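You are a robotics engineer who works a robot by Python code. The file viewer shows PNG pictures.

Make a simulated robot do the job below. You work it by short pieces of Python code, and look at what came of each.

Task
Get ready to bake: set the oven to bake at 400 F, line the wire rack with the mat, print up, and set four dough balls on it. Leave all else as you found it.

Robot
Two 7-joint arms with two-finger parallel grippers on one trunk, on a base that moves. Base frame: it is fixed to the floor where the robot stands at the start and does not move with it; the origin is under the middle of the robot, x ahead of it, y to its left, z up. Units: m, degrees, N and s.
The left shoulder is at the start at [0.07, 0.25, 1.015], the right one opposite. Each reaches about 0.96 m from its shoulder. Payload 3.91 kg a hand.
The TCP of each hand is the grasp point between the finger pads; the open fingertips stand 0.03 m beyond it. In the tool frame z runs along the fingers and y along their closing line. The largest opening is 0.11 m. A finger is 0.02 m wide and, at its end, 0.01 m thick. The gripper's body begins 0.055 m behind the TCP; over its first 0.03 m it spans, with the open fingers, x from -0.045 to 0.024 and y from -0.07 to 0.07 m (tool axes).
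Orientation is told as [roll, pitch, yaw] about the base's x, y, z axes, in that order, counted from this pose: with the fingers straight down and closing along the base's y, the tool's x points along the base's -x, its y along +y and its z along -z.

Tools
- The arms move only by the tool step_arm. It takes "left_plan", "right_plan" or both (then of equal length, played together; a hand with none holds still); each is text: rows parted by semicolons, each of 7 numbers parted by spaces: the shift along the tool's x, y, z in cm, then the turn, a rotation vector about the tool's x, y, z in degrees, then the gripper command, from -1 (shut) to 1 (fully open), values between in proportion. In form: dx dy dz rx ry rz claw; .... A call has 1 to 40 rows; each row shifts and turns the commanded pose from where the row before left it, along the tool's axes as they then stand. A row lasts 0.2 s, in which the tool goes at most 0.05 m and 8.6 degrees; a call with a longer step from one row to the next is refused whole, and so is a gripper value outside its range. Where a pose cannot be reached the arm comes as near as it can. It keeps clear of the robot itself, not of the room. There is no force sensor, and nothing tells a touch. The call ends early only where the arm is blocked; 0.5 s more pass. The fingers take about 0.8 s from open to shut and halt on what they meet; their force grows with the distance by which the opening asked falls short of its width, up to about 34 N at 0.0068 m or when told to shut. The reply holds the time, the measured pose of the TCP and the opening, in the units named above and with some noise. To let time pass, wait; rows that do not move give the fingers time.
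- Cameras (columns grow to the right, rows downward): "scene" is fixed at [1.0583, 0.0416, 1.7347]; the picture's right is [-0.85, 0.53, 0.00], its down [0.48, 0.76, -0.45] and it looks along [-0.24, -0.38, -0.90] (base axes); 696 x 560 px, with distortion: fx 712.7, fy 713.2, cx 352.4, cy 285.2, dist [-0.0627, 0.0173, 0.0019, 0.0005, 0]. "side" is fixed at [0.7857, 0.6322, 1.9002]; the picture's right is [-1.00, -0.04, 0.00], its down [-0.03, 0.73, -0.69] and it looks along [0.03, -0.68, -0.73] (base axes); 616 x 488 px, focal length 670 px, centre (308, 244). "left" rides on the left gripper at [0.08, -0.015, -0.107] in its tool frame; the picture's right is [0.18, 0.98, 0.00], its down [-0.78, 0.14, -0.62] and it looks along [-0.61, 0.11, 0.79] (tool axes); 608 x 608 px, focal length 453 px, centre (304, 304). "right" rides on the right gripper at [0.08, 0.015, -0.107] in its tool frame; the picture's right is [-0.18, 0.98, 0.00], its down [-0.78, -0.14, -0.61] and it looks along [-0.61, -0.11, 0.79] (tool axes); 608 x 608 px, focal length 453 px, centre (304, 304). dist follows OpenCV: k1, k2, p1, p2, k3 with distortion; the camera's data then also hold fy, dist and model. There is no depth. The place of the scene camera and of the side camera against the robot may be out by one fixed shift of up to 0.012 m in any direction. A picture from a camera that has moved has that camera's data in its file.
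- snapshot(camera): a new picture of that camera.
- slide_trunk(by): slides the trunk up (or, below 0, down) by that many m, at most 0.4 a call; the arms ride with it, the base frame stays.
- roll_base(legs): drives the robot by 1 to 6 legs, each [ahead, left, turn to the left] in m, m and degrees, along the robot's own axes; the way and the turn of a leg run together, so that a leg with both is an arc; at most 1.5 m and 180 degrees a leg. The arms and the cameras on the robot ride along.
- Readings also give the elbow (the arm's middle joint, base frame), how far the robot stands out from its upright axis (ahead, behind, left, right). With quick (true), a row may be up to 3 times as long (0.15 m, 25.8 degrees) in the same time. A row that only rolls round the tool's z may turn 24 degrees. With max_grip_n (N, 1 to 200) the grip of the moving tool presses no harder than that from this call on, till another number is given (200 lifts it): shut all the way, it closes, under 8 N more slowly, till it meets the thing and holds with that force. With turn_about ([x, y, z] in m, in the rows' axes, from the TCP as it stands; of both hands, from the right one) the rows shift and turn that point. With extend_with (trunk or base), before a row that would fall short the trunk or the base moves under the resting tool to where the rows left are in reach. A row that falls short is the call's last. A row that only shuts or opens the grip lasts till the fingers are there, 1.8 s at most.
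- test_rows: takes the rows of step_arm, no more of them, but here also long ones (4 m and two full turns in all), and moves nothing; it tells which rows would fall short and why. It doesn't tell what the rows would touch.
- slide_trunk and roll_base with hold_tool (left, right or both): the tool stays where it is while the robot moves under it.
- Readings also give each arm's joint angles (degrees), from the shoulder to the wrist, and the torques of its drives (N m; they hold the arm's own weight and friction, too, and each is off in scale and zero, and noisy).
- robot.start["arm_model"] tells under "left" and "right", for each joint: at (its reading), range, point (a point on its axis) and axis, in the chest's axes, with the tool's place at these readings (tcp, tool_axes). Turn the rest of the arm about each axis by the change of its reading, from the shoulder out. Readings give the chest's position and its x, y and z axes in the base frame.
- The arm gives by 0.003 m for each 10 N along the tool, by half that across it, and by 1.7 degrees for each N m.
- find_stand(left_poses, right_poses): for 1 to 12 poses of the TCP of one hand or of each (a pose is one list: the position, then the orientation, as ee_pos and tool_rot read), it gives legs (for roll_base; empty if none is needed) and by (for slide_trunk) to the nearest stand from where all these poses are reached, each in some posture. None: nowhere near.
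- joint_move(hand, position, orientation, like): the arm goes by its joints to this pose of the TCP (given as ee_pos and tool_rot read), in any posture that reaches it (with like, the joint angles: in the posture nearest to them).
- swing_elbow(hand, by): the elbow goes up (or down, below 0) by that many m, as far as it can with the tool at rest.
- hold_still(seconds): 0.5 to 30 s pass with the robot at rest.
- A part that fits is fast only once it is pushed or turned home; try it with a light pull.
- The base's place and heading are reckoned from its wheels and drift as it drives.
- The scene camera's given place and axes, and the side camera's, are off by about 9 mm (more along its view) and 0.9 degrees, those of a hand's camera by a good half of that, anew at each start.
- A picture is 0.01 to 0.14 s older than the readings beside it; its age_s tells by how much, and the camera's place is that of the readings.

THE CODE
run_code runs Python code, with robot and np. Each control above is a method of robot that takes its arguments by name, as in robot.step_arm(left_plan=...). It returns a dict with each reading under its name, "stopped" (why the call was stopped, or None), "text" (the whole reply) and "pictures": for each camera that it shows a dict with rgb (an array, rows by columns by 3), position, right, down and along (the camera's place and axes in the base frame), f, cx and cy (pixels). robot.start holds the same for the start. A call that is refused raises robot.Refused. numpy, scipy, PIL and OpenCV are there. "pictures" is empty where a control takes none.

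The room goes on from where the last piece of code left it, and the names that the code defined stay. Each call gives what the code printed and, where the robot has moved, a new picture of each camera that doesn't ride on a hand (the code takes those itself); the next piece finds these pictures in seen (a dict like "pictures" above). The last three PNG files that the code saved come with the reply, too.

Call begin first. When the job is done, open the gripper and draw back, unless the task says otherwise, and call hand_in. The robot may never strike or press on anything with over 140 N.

Request:
begin()

```text
The code runs in /workdir/runs/start0.
t: 0.0
left_ee_pos: [0.5978, 0.1138, 0.9767]
left_tool_rot: [0.1, 0.0, 0.1]
left_finger_gap: 0.11
left_joint angles: [88.1, 26.1, -63.9, 92.4, 89.1, -115.3, 65.7]
left_joint torques: [27.92, -0.62, 12.08, -0.6, 0.2, 0.24, 0.24]
left_elbow: [0.4401, 0.4094, 1.0116]
right_ee_pos: [0.4721, -0.3057, 1.0461]
right_tool_rot: [0.1, 0.1, 0.0]
right_finger_gap: 0.1102
right_joint angles: [103.4, 58.9, -70.2, 113.0, -69.9, 115.2, -120.0]
right_joint torques: [19.14, -2.71, 8.37, -2.1, -0.06, 0.05, 0.1]
right_elbow: [0.2867, -0.583, 1.0756]
trunk travel left (down, up): [-0.45, 0.49]
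robot x, y, heading: [-0.0002, 0.0012, -0.2]
stands out: [0.651, 0.29, 0.492, 0.664]
chest position: [0.0045, -0.0003, 1.0141]
chest axes: [[1.0, 0.0, -0.0039], [0.0, 1.0, 0.0008], [0.0039, -0.0008, 1.0]]
at 0 s; pictures: scene, side
```

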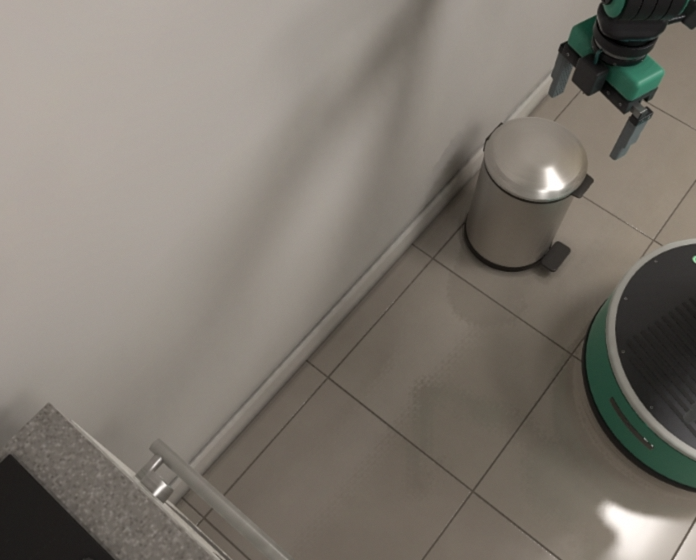

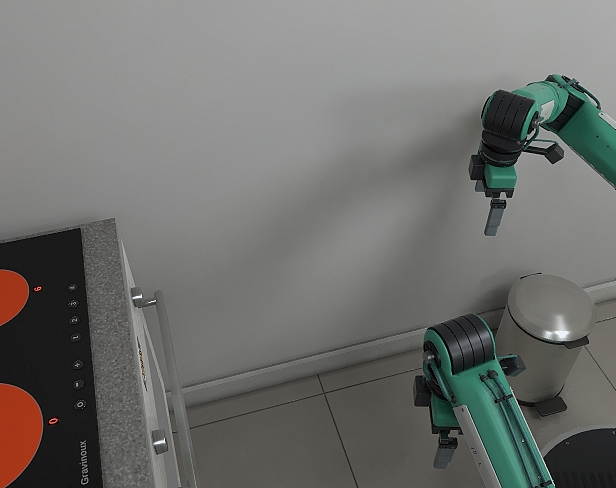

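```python
import pprint
from PIL import Image
s=robot.start
print({k:v for k,v in s.items() if k not in('pictures','text','arm_model')})
pprint.pprint(s['arm_model'])
for k,p in s['pictures'].items(): print(k,{a:b for a,b in p.items() if a!='rgb'})
for c in ['left','right']:
    r=robot.snapshot(camera=c)
    p=r['pictures'][c]
    print({a:b for a,b in p.items() if a!='rgb'})
    Image.fromarray(p['rgb']).save(c+'.png')
print([m for m in dir(robot) if not m.startswith('_')])
```

```text
{'stopped': None, 't': 0.0, 'left_ee_pos': [0.5978, 0.1138, 0.9767], 'left_tool_rot': [0.1, 0.0, 0.1], 'left_finger_gap': 0.11, 'left_joint angles': [88.1, 26.1, -63.9, 92.4, 89.1, -115.3, 65.7], 'left_joint torques': [27.92, -0.62, 12.08, -0.6, 0.2, 0.24, 0.24], 'left_elbow': [0.4401, 0.4094, 1.0116], 'right_ee_pos': [0.4721, -0.3057, 1.0461], 'right_tool_rot': [0.1, 0.1, 0.0], 'right_finger_gap': 0.1102, 'right_joint angles': [103.4, 58.9, -70.2, 113.0, -69.9, 115.2, -120.0], 'right_joint torques': [19.14, -2.71, 8.37, -2.1, -0.06, 0.05, 0.1], 'right_elbow': [0.2867, -0.583, 1.0756], 'trunk travel left (down, up)': [-0.45, 0.49], 'robot x, y, heading': [-0.0002, 0.0012, -0.2], 'stands out': [0.651, 0.29, 0.492, 0.664], 'chest position': [0.0045, -0.0003, 1.0141], 'chest axes': [[1.0, 0.0, -0.0039], [0.0, 1.0, 0.0008], [0.0039, -0.0008, 1.0]]}
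{'left': {'at': [88.15, 26.14, -63.88, 92.38, 89.14, -115.28, 65.7],
          'axis': [[0.0, -1.0, 0.0008],
                   [0.0284, 0.0008, 0.9996],
                   [-0.8973, -0.4406, 0.0258],
                   [0.1684, -0.3959, -0.9027],
                   [-0.3703, 0.8233, -0.4302],
                   [-0.9109, -0.4126, -0.0057],
                   [-0.0066, 0.0008, 1.0]],
          'point': [[0.066, 0.1752, 0.0005],
                    [0.066, 0.2508, 0.0004],
                    [0.1737, 0.3037, -0.0027],
                    [0.4331, 0.4109, -0.0013],
                    [0.4952, 0.3216, 0.0494],
                    [0.5884, 0.1145, 0.1577],
                    [0.5887, 0.1144, 0.1027]],
          'range': [[-66.0, 170.0],
                    [-23.0, 147.0],
                    [-147.0, 147.0],
                    [2.0, 144.0],
                    [-164.0, 164.0],
                    [-115.0, 115.0],
                    [-172.0, 172.0]],
          'slides': [False, False, False, False, False, False, False],
          'tcp': [0.5896, 0.1143, -0.0323],
          'tool_axes': [[-1.0, -0.0013, -0.0066],
                        [-0.0013, 1.0, -0.0008],
                        [0.0066, -0.0008, -1.0]]},
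 'right': {'at': [103.43, 58.88, -70.23, 113.02, -69.94, 115.21, -120.02],
           'axis': [[0.0, -1.0, 0.0008],
                    [0.2361, -0.0008, -0.9717],
                    [0.5022, -0.856, 0.1227],
                    [-0.5036, -0.1742, 0.8462],
                    [0.4506, 0.7827, 0.4293],
                    [-0.8651, 0.5015, -0.0063],
                    [0.0073, 0.0, -1.0]],
           'point': [[0.066, -0.1736, 0.0007],
                     [0.066, -0.2492, 0.0008],
                     [0.1263, -0.3519, 0.0155],
                     [0.2809, -0.5818, 0.0603],
                     [0.349, -0.5011, 0.1174],
                     [0.4624, -0.3042, 0.2254],
                     [0.4628, -0.3042, 0.1704]],
           'range': [[-66.0, 170.0],
                     [-23.0, 147.0],
                     [-147.0, 147.0],
                     [2.0, 144.0],
                     [-164.0, 164.0],
                     [-115.0, 115.0],
                     [-172.0, 172.0]],
           'slides': [False, False, False, False, False, False, False],
           'tcp': [0.4638, -0.3042, 0.0354],
           'tool_axes': [[-1.0, 0.0014, -0.0073],
                         [0.0014, 1.0, 0.0],
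                         [0.0073, 0.0, -1.0]]}}
scene {'position': array([1.0583, 0.0416, 1.7347]), 'right': array([-0.8453,  0.5343,  0.    ]), 'down': array([ 0.4784,  0.7567, -0.4455]), 'along': array([-0.2381, -0.3766, -0.8953]), 'f': 712.7, 'cx': 352.4, 'cy': 285.2, 'fy': 713.2, 'dist': array([-0.0627,  0.0173,  0.0019,  0.0005,  0.    ]), 'model': 'radial', 'age_s': 0.106}
right {'position': array([ 0.392 , -0.2908,  1.1519]), 'right': array([0.1797, 0.9837, 0.0031]), 'down': array([ 0.776 , -0.1436,  0.6142]), 'along': array([ 0.6046, -0.108 , -0.7892]), 'f': 452.7, 'cx': 304.0, 'cy': 304.0, 'age_s': 0.084}
left {'position': array([0.5192, 0.0995, 1.0853]), 'right': array([-0.179 ,  0.9839,  0.0018]), 'down': array([0.7767, 0.1402, 0.614 ]), 'along': array([ 0.6039,  0.1113, -0.7893]), 'f': 452.7, 'cx': 304.0, 'cy': 304.0, 'age_s': 0.085}
side {'position': array([0.7857, 0.6322, 1.9002]), 'right': array([-0.9992, -0.0391,  0.    ]), 'down': array([-0.0285,  0.7278, -0.6852]), 'along': array([ 0.0268, -0.6847, -0.7284]), 'f': 670.4, 'cx': 308.0, 'cy': 244.0, 'age_s': 0.09}
{'position': array([0.5192, 0.0995, 1.0853]), 'right': array([-0.179 ,  0.9839,  0.0018]), 'down': array([0.7767, 0.1402, 0.614 ]), 'along': array([ 0.6039,  0.1113, -0.7893]), 'f': 452.7, 'cx': 304.0, 'cy': 304.0, 'age_s': 0.085}
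{'position': array([ 0.392 , -0.2908,  1.1519]), 'right': array([0.1797, 0.9837, 0.0031]), 'down': array([ 0.776 , -0.1436,  0.6142]), 'along': array([ 0.6046, -0.108 , -0.7892]), 'f': 452.7, 'cx': 304.0, 'cy': 304.0, 'age_s': 0.084}
['Refused', 'start']
at 0 s; pictures: left.png, right.png
```

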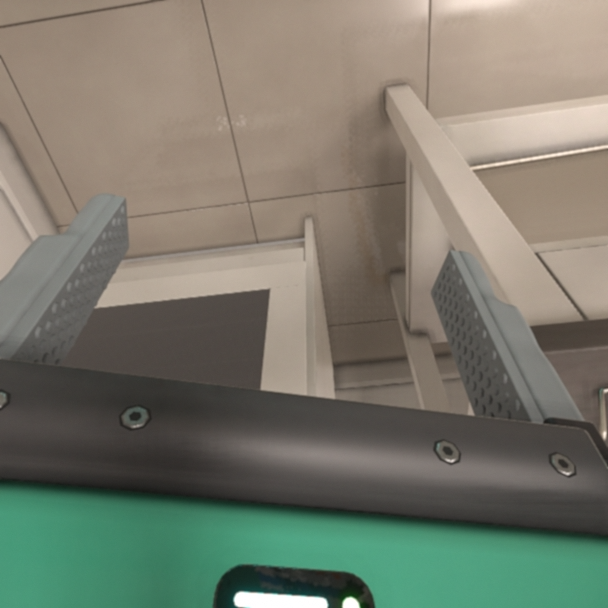

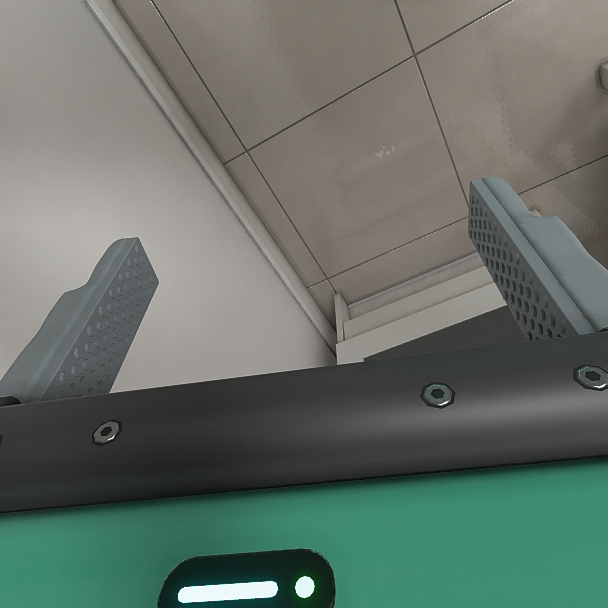

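```python
import cv2, time
from scipy.spatial.transform import Rotation as Rot, Slerp
np.set_printoptions(precision=4,suppress=True)
R0=np.diag([-1.,1,-1])
def rpy2R(r): return Rot.from_euler('xyz',r,degrees=True).as_matrix()@R0
def R2rpy(R): return Rot.from_matrix(R@R0.T).as_euler('xyz',degrees=True)
S={'last':robot.start}
grip={'left':1.0,'right':1.0}
def upd(r):
    if 'left_ee_pos' in r: S['last']=r
    if r.get('stopped'): print('STOPPED:',r['stopped'])
    return r
def pose(h):
    r=S['last']; return np.array(r[h+'_ee_pos']),rpy2R(r[h+'_tool_rot'])
def st(hs=('left','right')):
    r=S['last']
    for h in hs: print(h,r[h+'_ee_pos'],r[h+'_tool_rot'],'gap',r[h+'_finger_gap'],'q',r[h+'_joint angles'],'elb',r[h+'_elbow'])
    print('t',r['t'],'base',r['robot x, y, heading'],'chest',r['chest position'],'out',r['stands out'])
PIC={}
def snap(c,name=None,flip=None,save=True):
    r=upd(robot.snapshot(camera=c)); p=r['pictures'][c]
    name=name or c; PIC[name]=p
    if save:
        im=p['rgb']
        if flip: im=im[::-1,::-1]
        Image.fromarray(np.ascontiguousarray(im)).save(name+'.png')
    return p
def rows_for(p0,Ra,wps,g,step=0.04,astep=7.5):
    # wps: list of (p,R) or (p,R,g)
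    rows=[];pc=np.array(p0,float);Rc=Ra.copy()
    for w in wps:
        p1=np.array(w[0],float);R1=w[1]
        g1=w[2] if len(w)>2 else g
        rv=Rot.from_matrix(Rc.T@R1).as_rotvec()
        n=max(1,int(np.ceil(max(np.linalg.norm(p1-pc)/step,np.degrees(np.linalg.norm(rv))/astep)-1e-6)))
        dp=(p1-pc)/n;dR=Rot.from_rotvec(rv/n).as_matrix()
        for i in range(n):
            rows.append(list(Rc.T@dp*100)+list(np.degrees(rv/n))+[g1])
            Rc=Rc@dR
        pc=p1;Rc=R1.copy();g=g1
    return rows
def txt(rows): return '; '.join(' '.join('%.4f'%v for v in r) for r in rows)
def test(h,wps):
    p,R=pose(h)
    rows=rows_for(p,R,wps,grip[h],step=0.1,astep=20)
    r=robot.test_rows(**{h+'_plan':txt(rows)}); print(r['text'])
def axes(z,x):
    z=np.array(z,float);z/=np.linalg.norm(z);x=np.array(x,float);x-=z*(x@z);x/=np.linalg.norm(x)
    return np.column_stack([x,np.cross(z,x),z])
def ray(p,u,v):
    if 'dist' in p:
        K=np.array([[p['f'],0,p['cx']],[0,p['fy'],p['cy']],[0,0,1]])
        a,b=cv2.undistortPoints(np.array([[[u,v]]],float),K,np.array(p['dist']))[0,0]
    else: a,b=(u-p['cx'])/p['f'],(v-p['cy'])/p['f']
    d=np.array(p['along'])+a*np.array(p['right'])+b*np.array(p['down'])
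    return np.array(p['position']),d/np.linalg.norm(d)
def hit(p,u,v,val,ax=2):
    o,d=ray(p,u,v); return o+d*(val-o[ax])/d[ax]
def tri(obs):
    A=np.zeros((3,3));b=np.zeros(3);rs=[]
    for p,u,v in obs:
        if isinstance(p,str):p=PIC[p]
        o,d=ray(p,u,v);M=np.eye(3)-np.outer(d,d);A+=M;b+=M@o;rs.append((o,M))
    X=np.linalg.solve(A,b)
    return X,[round(float(np.linalg.norm(M@(X-o))),4) for o,M in rs]
def proj(p,X):
    d=np.array(X)-p['position'];z=d@p['along']
    return np.array([p['cx']+p['f']*(d@p['right'])/z,p['cy']+p['f']*(d@p['down'])/z])
PIC['scene0']=robot.start['pictures']['scene'];PIC['side0']=robot.start['pictures']['side']
print(tri([('scene0',49,403),('side0',115,219)]))
print(tri([('scene0',157,442),('side0',159,292)]))
print(tri([('scene0',157,475),('side0',137,297)]))
print(hit(PIC['left'],608,608,0) if 'left' in PIC else '')
p,R=pose('left')
Rt=axes([1,0.0,-0.5],[0,0,-1])
print(R2rpy(Rt))
test('left',[([0.6,0.25,1.35],Rt)])
Rt=axes([1,0.4,-0.1],[0,0,1])
print(R2rpy(Rt))
test('left',[([0.6,0.35,1.35],Rt)])
```

```text
(array([ 1.2395, -0.3782,  0.8871]), [0.0011, 0.0011])
(array([ 1.1642, -0.3276,  0.7049]), [0.0012, 0.0012])
(array([ 1.1819, -0.2598,  0.7733]), [0.007, 0.007])

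[  0.     -63.4349   0.    ]
every row is in reach
[   0.       84.6954 -158.1986]
every row is in reach
at 0 s; pictures: scene, side
```

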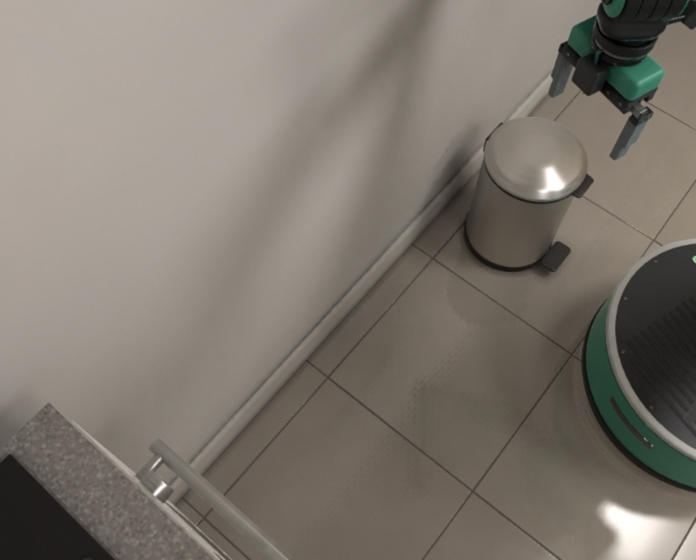

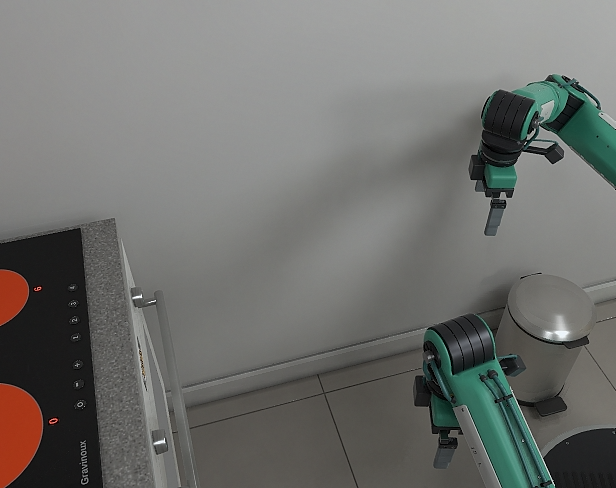

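```python
def send(plans,**kw):
    n=max(len(v) for v in plans.values())
    for h in plans:
        while len(plans[h])<n: plans[h].append([0]*6+[plans[h][-1][6]])
    for i in range(0,n,40):
        r=upd(robot.step_arm(**{h+'_plan':txt(v[i:i+40]) for h,v in plans.items()},**kw))
        for h,v in plans.items(): grip[h]=v[i:i+40][-1][6]
        if r.get('stopped'): break
    return r
def move(h,wps,step=0.04,astep=7.5,**kw):
    p,R=pose(h)
    r=send({h:rows_for(p,R,wps,grip[h],step,astep)},**kw)
    p,R=pose(h)
    print(h,'at',p,np.round(R2rpy(R),1),'err mm',np.round((p-np.array(wps[-1][0]))*1000,1),'deg',round(np.degrees(Rot.from_matrix(R.T@wps[-1][1]).magnitude()),2),'gap',r[h+'_finger_gap'])
    return r
def claw(h,g,n=1,**kw):
    r=send({h:[[0]*6+[g]]*n},**kw); print(h,'gap',r[h+'_finger_gap']); return r
print(hit(PIC['scene0'],310,362,0),hit(PIC['scene0'],415,245,0),hit(PIC['scene0'],555,260,0))
Rt=axes([1,0.25,0.1],[0,0,1])
r=upd(robot.joint_move(hand='left',position=[0.55,0.25,1.4],orientation=list(R2rpy(Rt))))
print(r['text'])
snap('left','l1')
```

```text
[ 0.8078 -0.5596  0.    ] [ 0.3817 -0.7007  0.    ] [ 0.0787 -0.4535  0.    ]
t: 4.5
left_ee_pos: [0.5504, 0.25, 1.3995]
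left_tool_rot: [178.6, 84.4, 12.7]
left_finger_gap: 0.11
left_joint angles: [155.9, 45.0, -108.3, 110.7, 49.6, -77.5, -102.0]
left_joint torques: [14.86, -8.91, 10.32, -6.66, -0.48, 0.14, 0.23]
left_elbow: [0.1971, 0.521, 1.2828]
right_ee_pos: [0.472, -0.3054, 1.0463]
right_tool_rot: [0.1, 0.2, 0.0]
right_finger_gap: 0.1102
right_joint angles: [103.4, 58.9, -70.4, 112.8, -70.0, 115.1, -120.2]
right_joint torques: [19.31, -2.67, 8.35, -2.09, -0.01, 0.04, 0.1]
right_elbow: [0.2867, -0.583, 1.0756]
trunk travel left (down, up): [-0.45, 0.49]
robot x, y, heading: [-0.0002, 0.0012, -0.2]
stands out: [0.596, 0.29, 0.598, 0.663]
chest position: [0.0032, -0.001, 1.0149]
chest axes: [[1.0, 0.0, -0.0029], [0.0, 1.0, 0.0003], [0.0029, -0.0003, 1.0]]
at 5 s; pictures: scene, side, l1.png
```

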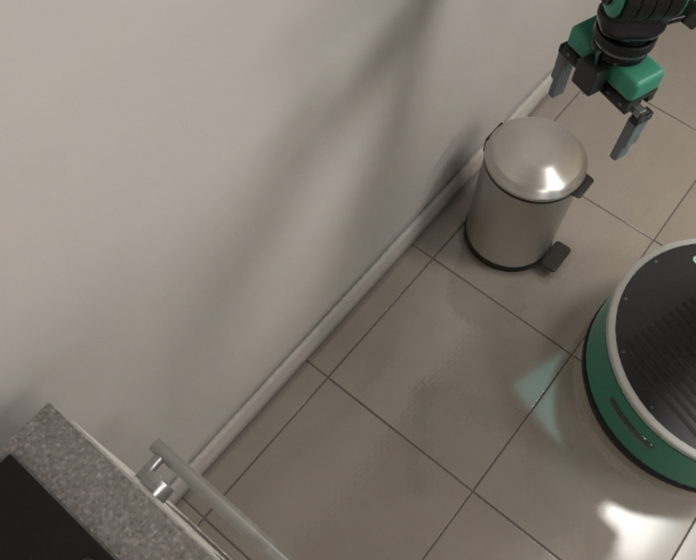

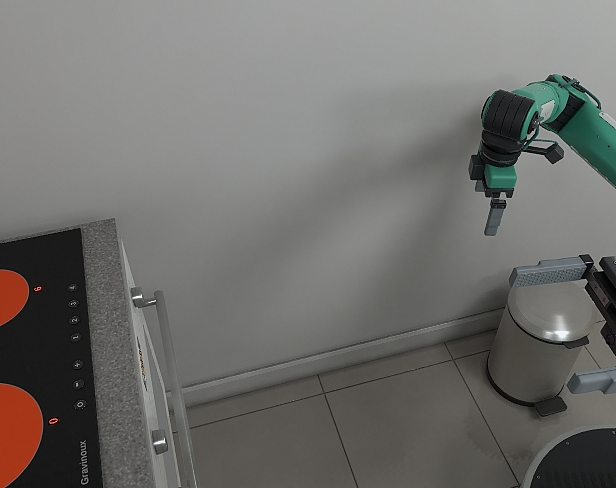

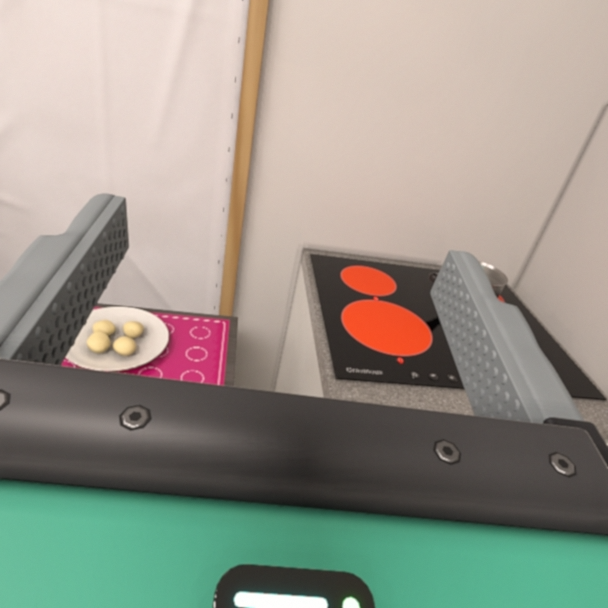

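```python
def lookR(az,el,up=(0,0,1)):
    # camera's optical axis to azimuth az, elevation el, picture upright, for given hand
    pass
def zdir(az,el): 
    a,e=np.radians([az,el]); return np.array([np.cos(a)*np.cos(e),np.sin(a)*np.cos(e),np.sin(e)])
def Rup(az,el): return axes(zdir(az,el),zdir(az,el+90))
move('left',[([0.6,0.3,1.35],Rup(45,-20))])
snap('left','l2')
move('left',[([0.6,0.25,1.3],Rup(10,-25))])
snap('left','l3')
move('left',[([0.5,0.35,1.35],Rup(85,-10))])
snap('left','l4')
```

```text
left at [0.6001 0.2991 1.3496] [   0.1   70.  -134.7] err mm [ 0.1 -0.9 -0.4] deg 0.21 gap 0.11
left at [0.5976 0.2517 1.2998] [  -0.1   64.8 -170.3] err mm [-2.4  1.7 -0.2] deg 0.29 gap 0.11
left at [0.502  0.3477 1.3516] [  3.   79.9 -92.9] err mm [ 2.  -2.3  1.6] deg 1.01 gap 0.11
at 10 s; pictures: scene, side, l2.png, l3.png, l4.png
```

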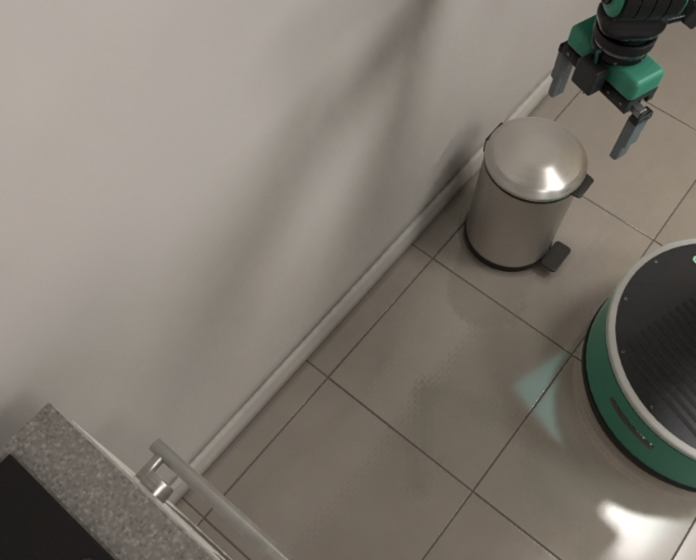

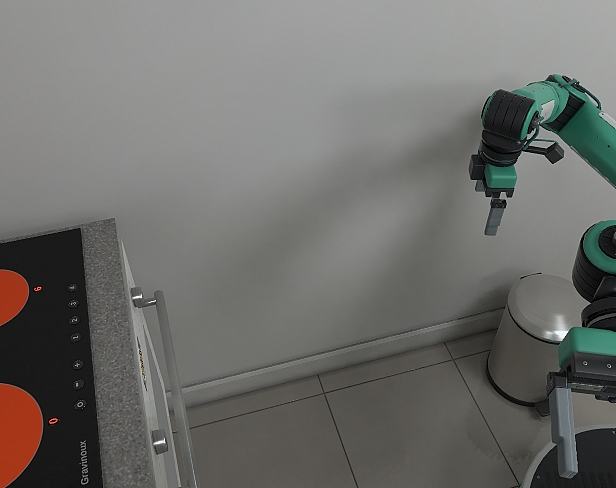

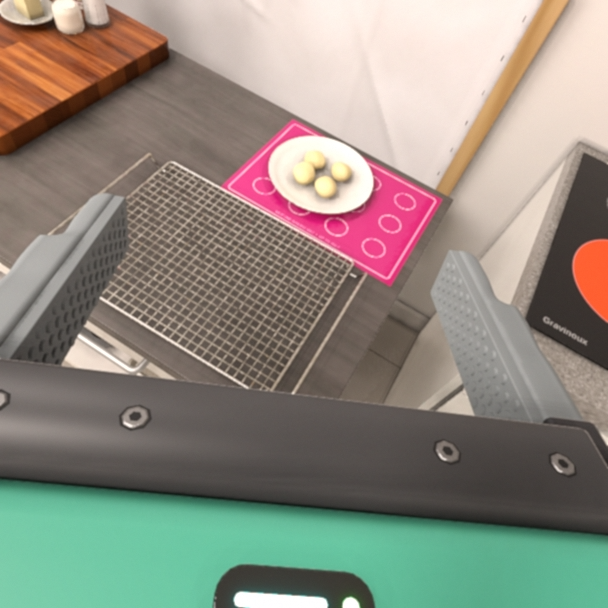

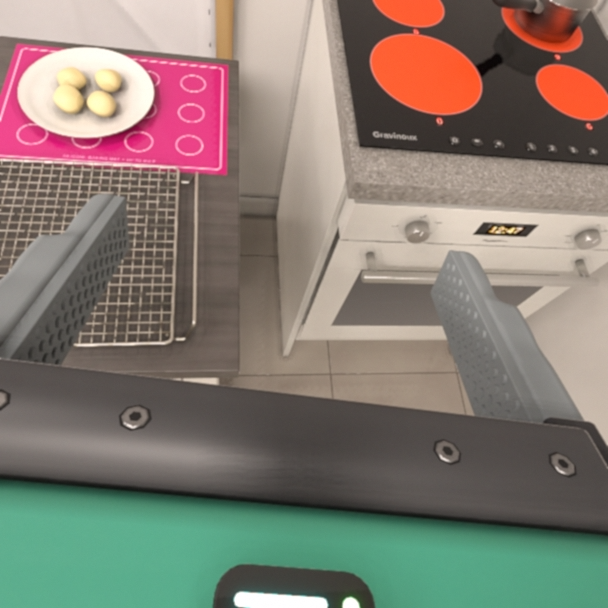

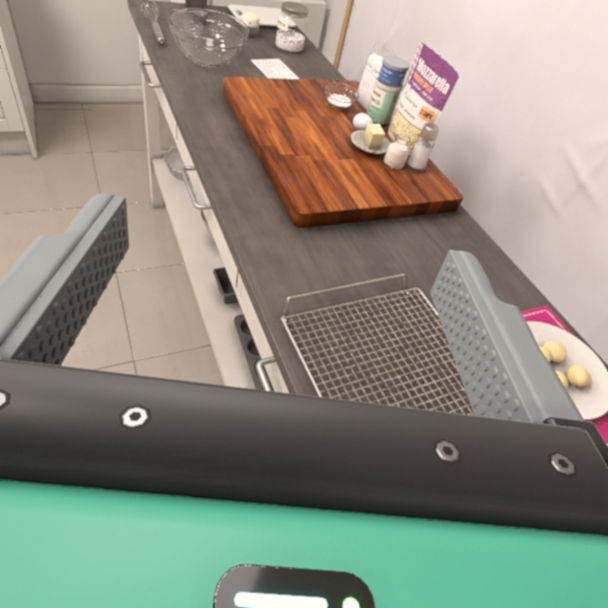

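```python
for n,o in dict(tabBR=[('l2',452,199),('l3',239,60),('l1',238,317)],
 matBR=[('l2',442,198),('l3',229,64),('l1',230,320)],matFR=[('l2',390,285),('l3',227,175)],matBL=[('l2',295,120),('l3',16,43),('l4',547,307)],
 knobL=[('l3',417,232),('side0',163,439)],knobR=[('l3',588,240),('side0',141,297)],
 hobFL=[('l3',360,146),('l2',527,322),('l1',336,378)],cnt=[('l1',304,247),('l2',579,142)],
 rackBL=[('l2',172,162),('l4',417,289)],rackBR=[('l2',355,263),('l3',179,169)],
 foot=[('l2',151,154),('l4',404,275)],board=[('l2',168,57),('l4',458,209)],board2=[('l2',2,154),('l4',299,225)],
 b1=[('l2',315,160),('l3',71,79),('l1',104,328)],b2=[('l2',341,171),('l3',108,80),('l1',133,329)],b3=[('l2',304,173),('l3',68,98),('l1',98,342)],b4=[('l2',325,186),('l3',101,103),('l1',125,345)]).items():
    print(n,*tri(o))
print(hit(PIC['l3'],239,374,0.75))
```

```text
tabBR [1.2072 0.4591 0.9128] [0.0048, 0.0053, 0.0006]
matBR [1.2153 0.4787 0.8933] [0.0052, 0.0052, 0.0005]
matFR [0.995  0.4073 0.8776] [0.0039, 0.0039]
matBL [1.2074 0.8816 0.8018] [0.0014, 0.003, 0.0018]
knobL [1.0653 0.078  0.7979] [0.002, 0.002]
knobR [ 1.1741 -0.2501  0.7919] [0.0062, 0.0062]
hobFL [1.0716 0.2251 0.9405] [0.0025, 0.0014, 0.0012]
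cnt [1.4242 0.3832 1.0089] [0.0017, 0.0017]
rackBL [0.8796 0.8761 0.83  ] [0.0009, 0.0009]
rackBR [0.9709 0.4715 0.8866] [0.0025, 0.0025]
foot [0.8484 0.8946 0.8488] [0.0007, 0.0007]
board [1.0062 1.0791 0.8947] [0.002, 0.002]
board2 [0.6289 0.9747 0.8847] [0.0012, 0.0012]
b1 [1.0664 0.6802 0.8992] [0.0028, 0.0036, 0.0013]
b2 [1.0973 0.6379 0.8908] [0.0032, 0.004, 0.0011]
b3 [1.0293 0.6679 0.8959] [0.003, 0.004, 0.0013]
b4 [1.0264 0.6118 0.9109] [0.0036, 0.0041, 0.0007]
[0.7412 0.2983 0.75  ]
at 10 s; pictures: none, as the robot has not moved
```

```python
TH=18.3
RZ=Rot.from_euler('z',TH,degrees=True).as_matrix()
def W(u,v=None,z=None): 
    return RZ@np.array(u if v is None else [u,v,z],float)
def U(p): return RZ.T@np.array(p)
def Rr(az,el): return Rup(az+TH,el)
print('table front',U(hit(PIC['l3'],239,374,0.85)),U(hit(PIC['l3'],239,60,0.85)),U(hit(PIC['l2'],452,199,0.85)),U(hit(PIC['l4'],290,385,0.85)))
move('left',[([0.5,0.3,1.3],Rup(0,-25))])
r=upd(robot.roll_base(legs=[[0,0,18.5],[0.2,0,0]])); st()
p,R=pose('right'); print(U(p))
r=upd(robot.joint_move(hand='right',position=list(W(0.75,-0.3,1.0)),orientation=list(R2rpy(Rr(-10,5))))); st()
snap('right','r1');snap('left','l5')
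```

```text
table front [0.7662 0.0541 0.85  ] [1.3761 0.0487 0.85  ] [1.3718 0.0598 0.85  ] [0.7644 0.4067 0.85  ]
left at [0.5    0.3026 1.2997] [  -0.1   64.7 -179.4] err mm [ 0.   2.6 -0.3] deg 0.75 gap 0.11
left [0.5697, 0.5088, 1.2994] [0.0, 64.7, -160.7] gap 0.11 q [150.1, 60.3, -95.7, 114.9, 83.2, -82.7, -124.5] elb [0.1749, 0.6798, 1.201]
right [0.7355, -0.0758, 1.0457] [0.1, 0.1, 18.3] gap 0.1102 q [103.4, 58.8, -70.3, 112.8, -70.0, 115.2, -120.2] elb [0.6494, -0.3935, 1.0717]
t 16.5 base [0.1893, 0.0617, 18.6] chest [0.1947, 0.0664, 1.0149] out [0.531, 0.29, 0.662, 0.663]
[ 0.6745 -0.3029  1.0457]
left [0.57, 0.5091, 1.2992] [-0.2, 64.5, -160.8] gap 0.11 q [150.0, 60.3, -95.7, 114.9, 83.2, -82.7, -124.5] elb [0.1773, 0.6788, 1.2003]
right [0.8063, -0.0497, 1.0007] [179.8, 85.2, 8.2] gap 0.1102 q [-42.1, 127.5, 27.8, 142.1, -5.8, -87.6, -56.0] elb [0.6091, -0.3906, 1.189]
t 23.5 base [0.1892, 0.0617, 18.6] chest [0.1946, 0.0664, 1.0148] out [0.587, 0.29, 0.662, 0.643]
at 23 s; pictures: scene, side, r1.png, l5.png
```

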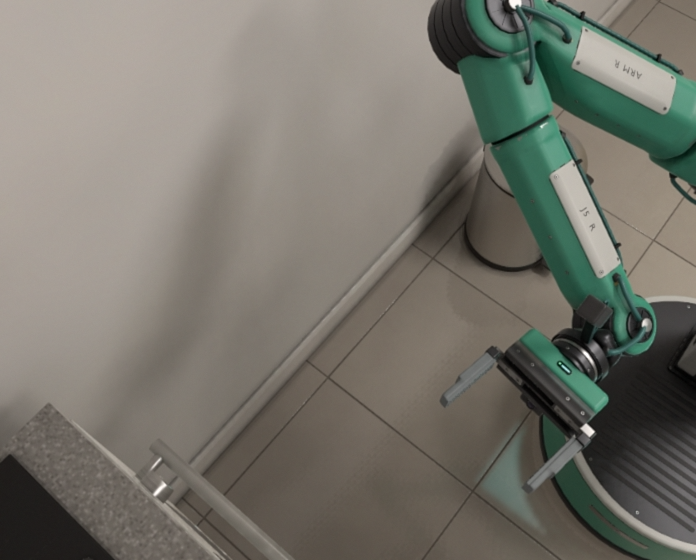

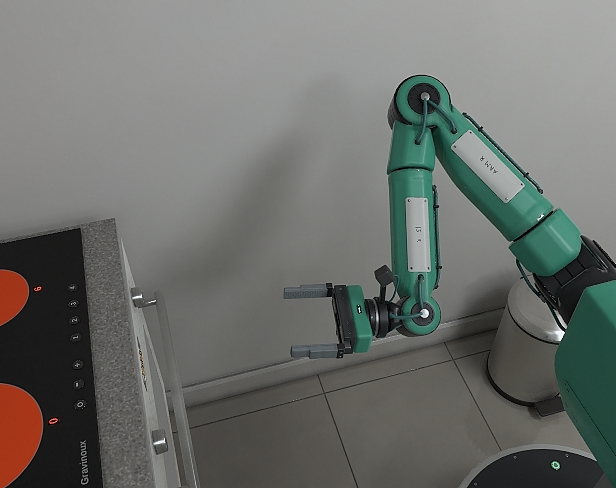

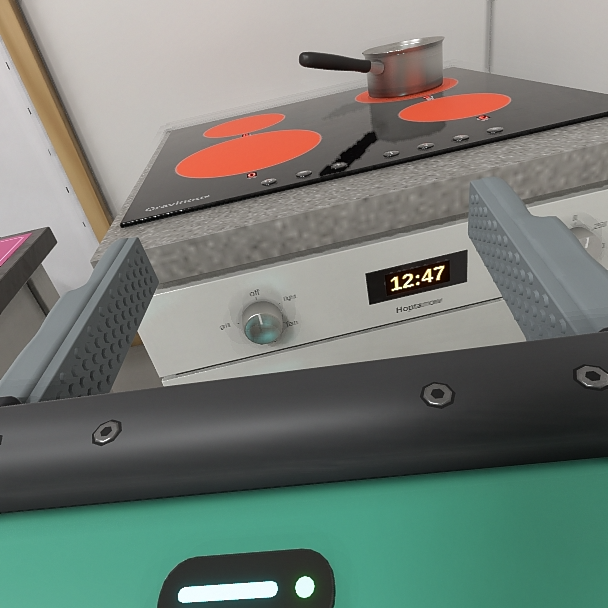

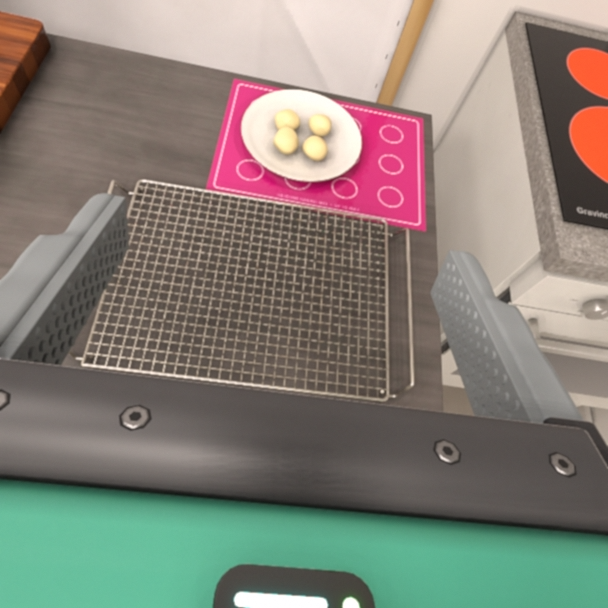

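```python
X,e=tri([('r1',263,326),('l5',599,308),('side0',161,440),('l3',417,232)]);print(U(X),e)
def crop(name,u0,v0,u1,v1,k=4,out=None,grid=0):
    im=PIC[name]['rgb'][v0:v1,u0:u1]
    im=cv2.resize(im,None,fx=k,fy=k,interpolation=cv2.INTER_CUBIC)
    if grid:
        im=im.copy()
        for u in range((u0//grid+1)*grid,u1,grid):
            x=int((u-u0+.5)*k);cv2.line(im,(x,0),(x,8),(0,255,255),1);cv2.putText(im,str(u),(x-12,20),0,0.4,(0,255,255),1)
        for v in range((v0//grid+1)*grid,v1,grid):
            y=int((v-v0+.5)*k);cv2.line(im,(0,y),(8,y),(0,255,255),1);cv2.putText(im,str(v),(10,y+4),0,0.4,(0,255,255),1)
    Image.fromarray(im).save((out or name+'c')+'.png')
move('right',[(W(0.88,-0.27,0.80),Rr(0,8))]); st(['right'])
snap('right','r2')
```

```text
[ 1.04   -0.2635  0.7972] [0.0022, 0.0043, 0.0052, 0.0023]
right at [0.8952 0.0032 0.8454] [-178.6   82.6   17.5] err mm [-25.1 -16.8  45.4] deg 2.28 gap 0.1102
right [0.8952, 0.0032, 0.8454] [-178.6, 82.6, 17.5] gap 0.1102 q [-66.2, 146.5, 21.9, 118.3, -20.7, -89.9, -32.6] elb [0.7075, -0.2503, 1.1313]
t 25.2 base [0.1892, 0.0617, 18.6] chest [0.1949, 0.0658, 1.0139] out [0.679, 0.29, 0.662, 0.548]
at 25 s; pictures: scene, side, r2.png
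```

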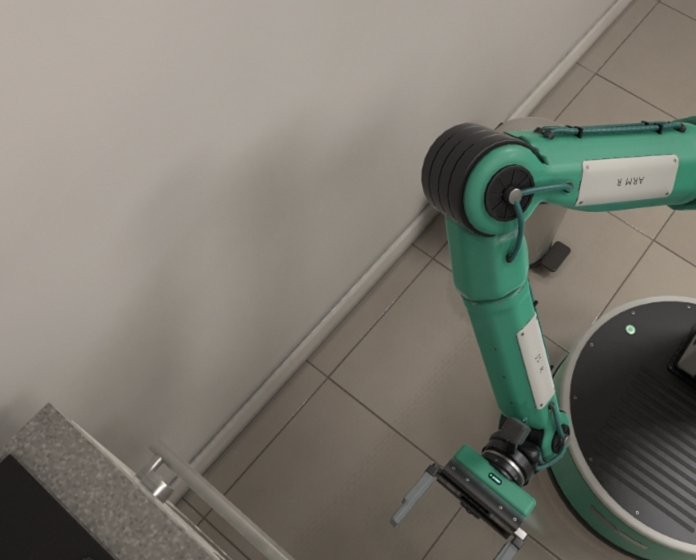

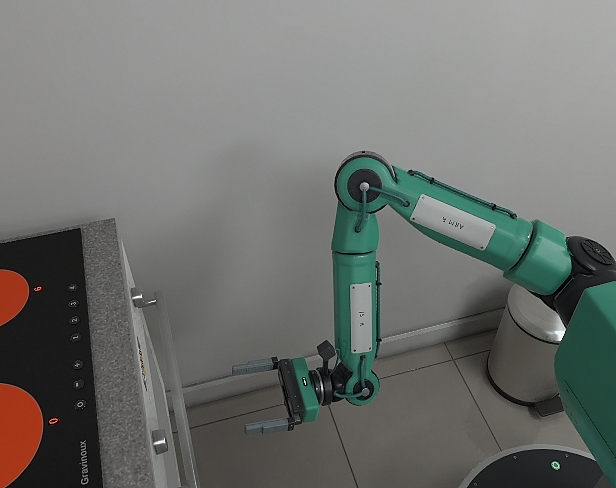

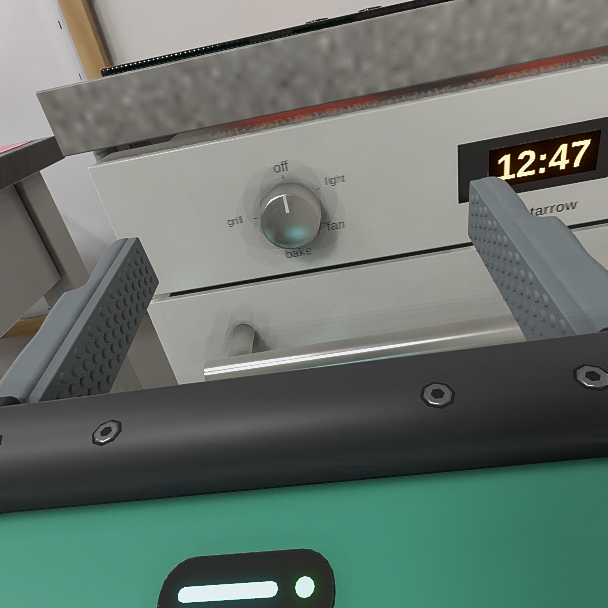

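```python
from scipy.optimize import least_squares
AM=robot.start['arm_model']
def chest(r=None):
    r=r or S['last']; return np.array(r['chest position']),np.array(r['chest axes']).T
def fk(h,q,ch=None,pts=False):
    m=AM[h];R=np.eye(3);t=np.zeros(3);P=[]
    for i in range(7):
        a=np.array(m['axis'][i]);a/=np.linalg.norm(a);p=np.array(m['point'][i])
        P.append(R@p+t)
        Ri=Rot.from_rotvec(a*np.radians(q[i]-m['at'][i])).as_matrix()
        t=t+R@(p-Ri@p);R=R@Ri
    c,C=ch or chest()
    X=c+C@(R@np.array(m['tcp'])+t);RR=C@R@np.array(m['tool_axes']).T
    if pts: return X,RR,[c+C@p for p in P]
    return X,RR
for h in ['left','right']:
    X,R=fk(h,S['last'][h+'_joint angles']);print(X,R2rpy(R),pose(h)[0],R2rpy(pose(h)[1]))
def ik(h,p,R,q0,ch=None,w=0.02):
    rg=np.array(AM[h]['range']);mid=rg.mean(1);half=(rg[:,1]-rg[:,0])/2
    def f(q,w):
        X,RR=fk(h,q,ch)
        return np.r_[(X-p)*10,Rot.from_matrix(RR.T@R).as_rotvec()*2,w*((q-mid)/half)**3]
    q0=np.clip(q0,rg[:,0]+1,rg[:,1]-1)
    s=least_squares(f,q0,bounds=(rg[:,0],rg[:,1]),args=(w,),x_scale=50,max_nfev=60)
    e=np.linalg.norm(f(s.x,0))
    return s.x,e,np.min(np.minimum(s.x-rg[:,0],rg[:,1]-s.x))
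def iks(h,p,R,ch=None,n=14):
    rg=np.array(AM[h]['range']);out=[];rs=np.random.RandomState(0)
    for i in range(n):
        q,e,m=ik(h,p,R,rs.uniform(rg[:,0],rg[:,1])*0.8,ch)
        if e<0.02 and not any(np.abs(q-o).max()<8 for o in out):
            out.append(q);P=fk(h,q,ch,True)[2];print(np.round(q),'margin',round(m),'elbow',U(P[3]),'wrist',U(P[5]))
    return out
for v in [-0.263,-0.6]:
    print(v);iks('right',W(1.04,v,0.797),Rr(0,0))
crop('r2',200,140,380,290,4)
```

```text
[0.5639 0.5083 1.3032] [   0.1958   65.0212 -160.4795] [0.5693 0.5088 1.2996] [  -0.1   64.7 -160.7]
[0.89   0.0022 0.8493] [-179.2952   82.4747   16.7481] [0.8952 0.0032 0.8454] [-178.6   82.6   17.5]
-0.263
[ 52.  36. -61.  80. -32. -36. -87.] margin 59 elbow [ 0.5423 -0.4684  0.8174] wrist [ 0.85  -0.263  0.797]
[ 49.  34. -55.  80. 148.  35.  88.] margin 16 elbow [ 0.5359 -0.4595  0.7997] wrist [ 0.85  -0.263  0.797]
[ 33. -11.  18.  80.  21. -24. 141.] margin 12 elbow [ 0.5046 -0.1741  0.6966] wrist [ 0.85  -0.263  0.797]
[ 99. -23. 144.  80.  15. -59.  33.] margin 0 elbow [ 0.6426 -0.1014  1.0581] wrist [ 0.85  -0.263  0.797]
[  33.  -11.   18.   80. -159.   24.  -38.] margin 5 elbow [ 0.5046 -0.1742  0.6966] wrist [ 0.85   -0.2631  0.797 ]
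-0.6
[ 41.  39. -14.  52. -63.  14. -78.] margin 50 elbow [ 0.4939 -0.4977  0.7935] wrist [ 0.85  -0.6    0.797]
[ 41.  27.  12.  52.  85. -27. 109.] margin 50 elbow [ 0.52   -0.4352  0.7617] wrist [ 0.85  -0.6    0.797]
[ 49.  14.  44.  52.  58. -43.  99.] margin 37 elbow [ 0.5737 -0.3543  0.7731] wrist [ 0.85  -0.6    0.797]
[ 41.  27.  14.  52. -97.  28. -71.] margin 50 elbow [ 0.5222 -0.4312  0.7608] wrist [ 0.85  -0.6    0.797]
[  67.   55.  -84.   52. -101.  -19.    9.] margin 50 elbow [ 0.502  -0.5614  0.9181] wrist [ 0.85  -0.6    0.797]
[ 67.   5.  85.  52.  28. -58.  80.] margin 28 elbow [ 0.638  -0.3029  0.8606] wrist [ 0.85  -0.6    0.797]
at 25 s; pictures: r2c.png
```

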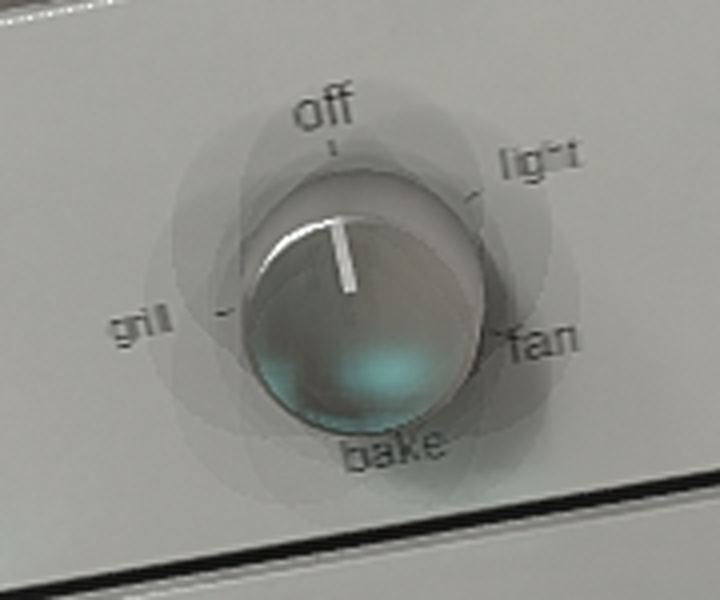

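```python
move('right',[(W(0.76,-0.3,0.92),Rr(0,0))])
q,e,m=ik('right',W(0.78,-0.28,0.85),Rr(0,0),[52,36,-61,80,-32,-36,-87]);print(q,e,m)
r=upd(robot.joint_move(hand='right',position=list(W(0.78,-0.28,0.85)),orientation=list(R2rpy(Rr(0,0))),like=list(q))); st(['right'])
```

```text
right at [ 0.8161 -0.0442  0.9207] [ 77.9  89.8 -84.1] err mm [0.3 2.  0.7] deg 0.36 gap 0.1102
[ 31.5891  61.8742 -54.3769 130.6185 -29.2012 -60.1184 -91.9432] 0.00012209648482987162 13.381514318137079
solution.py:74: UserWarning: Gimbal lock detected. Setting third angle to zero since it is not possible to uniquely determine all angles.
right [0.8284, -0.0211, 0.8495] [28.9, 89.7, -132.7] gap 0.1102 q [30.2, 61.6, -52.4, 131.5, -28.5, -60.3, -93.6] elb [0.556, -0.44, 0.8448]
t 31.3 base [0.1892, 0.0617, 18.6] chest [0.196, 0.0662, 1.0127] out [0.606, 0.29, 0.662, 0.674]
at 31 s; pictures: scene, side
```

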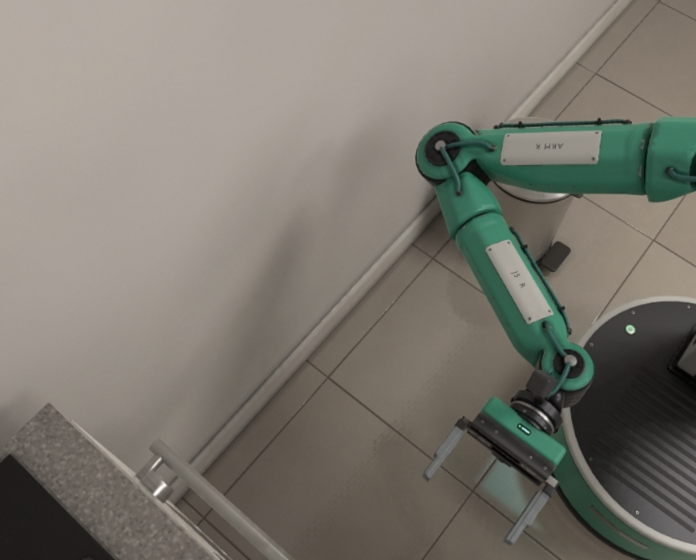

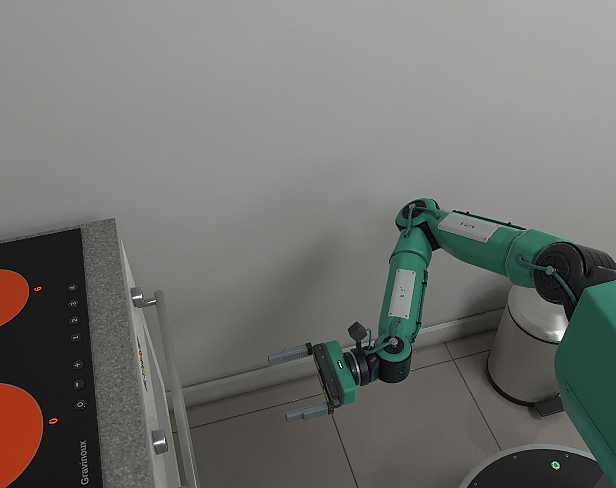

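```python
import warnings; warnings.filterwarnings('ignore')
def move(h,wps,step=0.04,astep=7.5,**kw):
    p,R=pose(h)
    r=send({h:rows_for(p,R,wps,grip[h],step,astep)},**kw)
    p,R=pose(h)
    print(h,'at U',U(p),'err mm',np.round(U(p-np.array(wps[-1][0]))*1000,1),'deg',round(np.degrees(Rot.from_matrix(R.T@wps[-1][1]).magnitude()),2),'gap',r[h+'_finger_gap'],'q',np.round(r[h+'_joint angles']).astype(int).tolist())
    return r
move('right',[(W(0.92,-0.265,0.78),Rr(0,10))]); snap('right','r3')
move('right',[(W(0.90,-0.42,0.80),Rr(0,5))]); snap('right','r4')
move('right',[(W(0.92,-0.59,0.78),Rr(0,10))]); snap('right','r5'); st(['right'])
```

```text
right at U [ 0.9201 -0.2654  0.7809] err mm [ 0.1 -0.4  0.9] deg 0.36 gap 0.1102 q [34, 43, -53, 100, -54, -45, -78]
right at U [ 0.9009 -0.4184  0.8   ] err mm [0.9 1.6 0. ] deg 0.17 gap 0.1102 q [30, 62, -48, 101, -49, -34, -67]
right at U [ 0.9186 -0.5894  0.7795] err mm [-1.4  0.6 -0.5] deg 0.19 gap 0.1102 q [28, 64, -44, 77, -98, -27, -12]
right [1.0572, -0.2712, 0.7795] [-178.9, 80.0, 19.4] gap 0.1102 q [28.4, 64.3, -43.5, 77.0, -97.9, -27.1, -11.5] elb [0.5469, -0.4538, 0.8579]
t 37.1 base [0.1892, 0.0617, 18.6] chest [0.1955, 0.0659, 1.0155] out [0.745, 0.29, 0.662, 0.681]
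at 37 s; pictures: scene, side, r3.png, r4.png, r5.png
```

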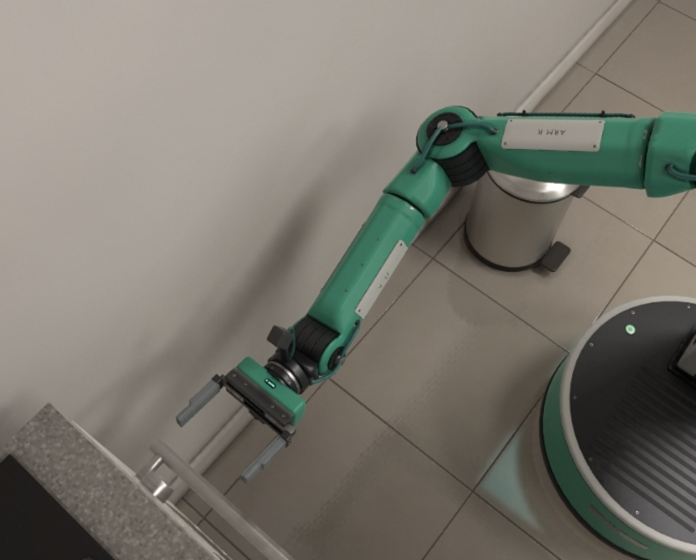

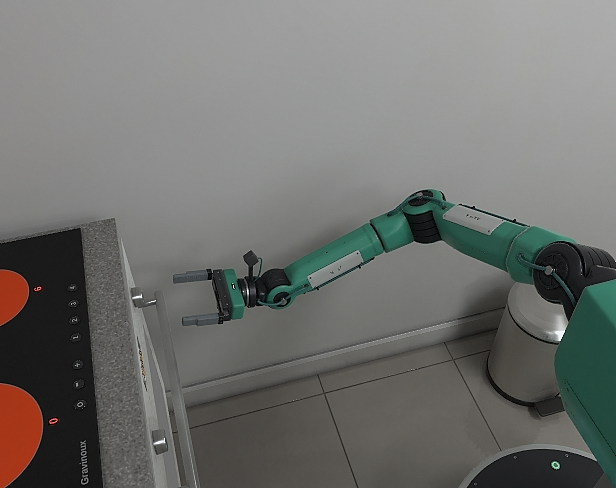

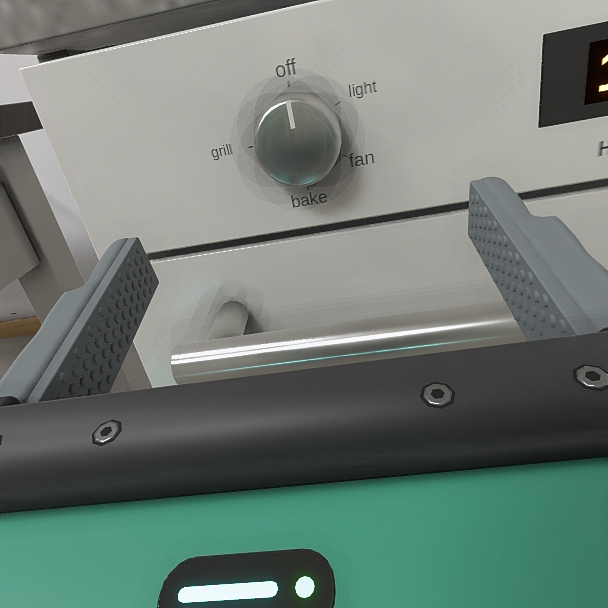

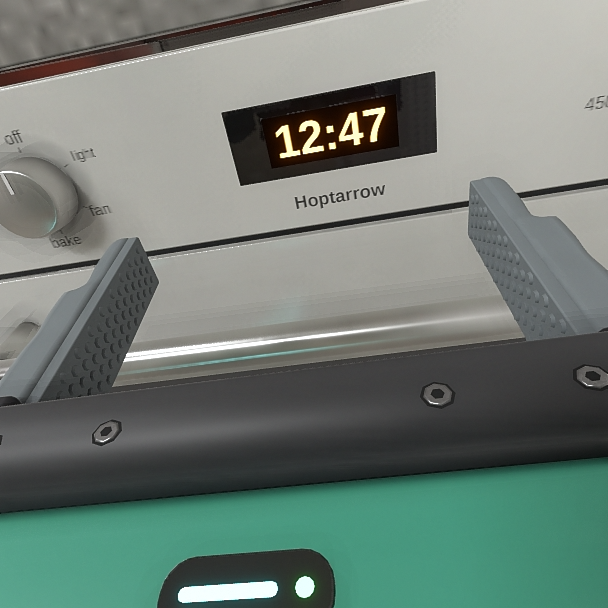

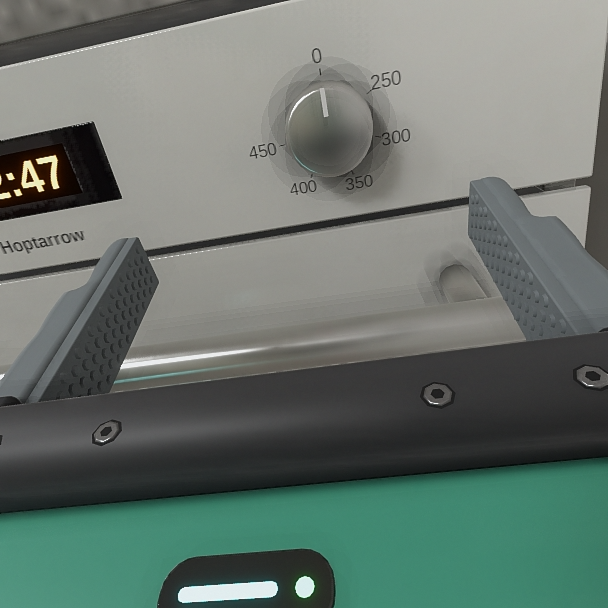

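```python
def rz(a): return Rot.from_euler('z',a,degrees=True).as_matrix()
def rx(a): return Rot.from_euler('x',a,degrees=True).as_matrix()
def ry(a): return Rot.from_euler('y',a,degrees=True).as_matrix()
Rk=Rr(0,0)
move('right',[(W(0.92,-0.42,0.80),Rk)]); snap('right','k0',save=False)
move('right',[(W(0.92,-0.40,0.80),Rk@rz(80))]); snap('right','k1')
move('right',[(W(0.92,-0.33,0.80),Rk@rz(80)),(W(0.92,-0.31,0.79),Rk@rz(160))]); snap('right','k2')
move('right',[(W(0.93,-0.265,0.797),Rk@rz(90))]); snap('right','k3')
move('right',[(W(0.94,-0.265,0.797),Rk@rz(0))]); snap('right','k4',save=False)
```

```text
right at U [ 0.9249 -0.4214  0.7992] err mm [ 4.9 -1.4 -0.8] deg 0.14 gap 0.1102 q [36, 61, -52, 98, -38, -31, -75]
right at U [ 0.9158 -0.4011  0.8021] err mm [-4.2 -1.1  2.1] deg 0.28 gap 0.1102 q [20, 49, -26, 101, -23, -26, -25]
right at U [ 0.9209 -0.3079  0.789 ] err mm [ 0.9  2.1 -1. ] deg 0.41 gap 0.1102 q [15, 19, -8, 103, -7, -28, 7]
right at U [ 0.9297 -0.2664  0.7959] err mm [-0.3 -1.4 -1.1] deg 0.44 gap 0.1102 q [25, 33, -31, 103, -27, -37, -27]
right at U [ 0.9402 -0.2651  0.7967] err mm [ 0.2 -0.1 -0.3] deg 0.22 gap 0.1102 q [45, 46, -62, 101, -31, -48, -88]
at 50 s; pictures: scene, side, k1.png, k2.png, k3.png
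```

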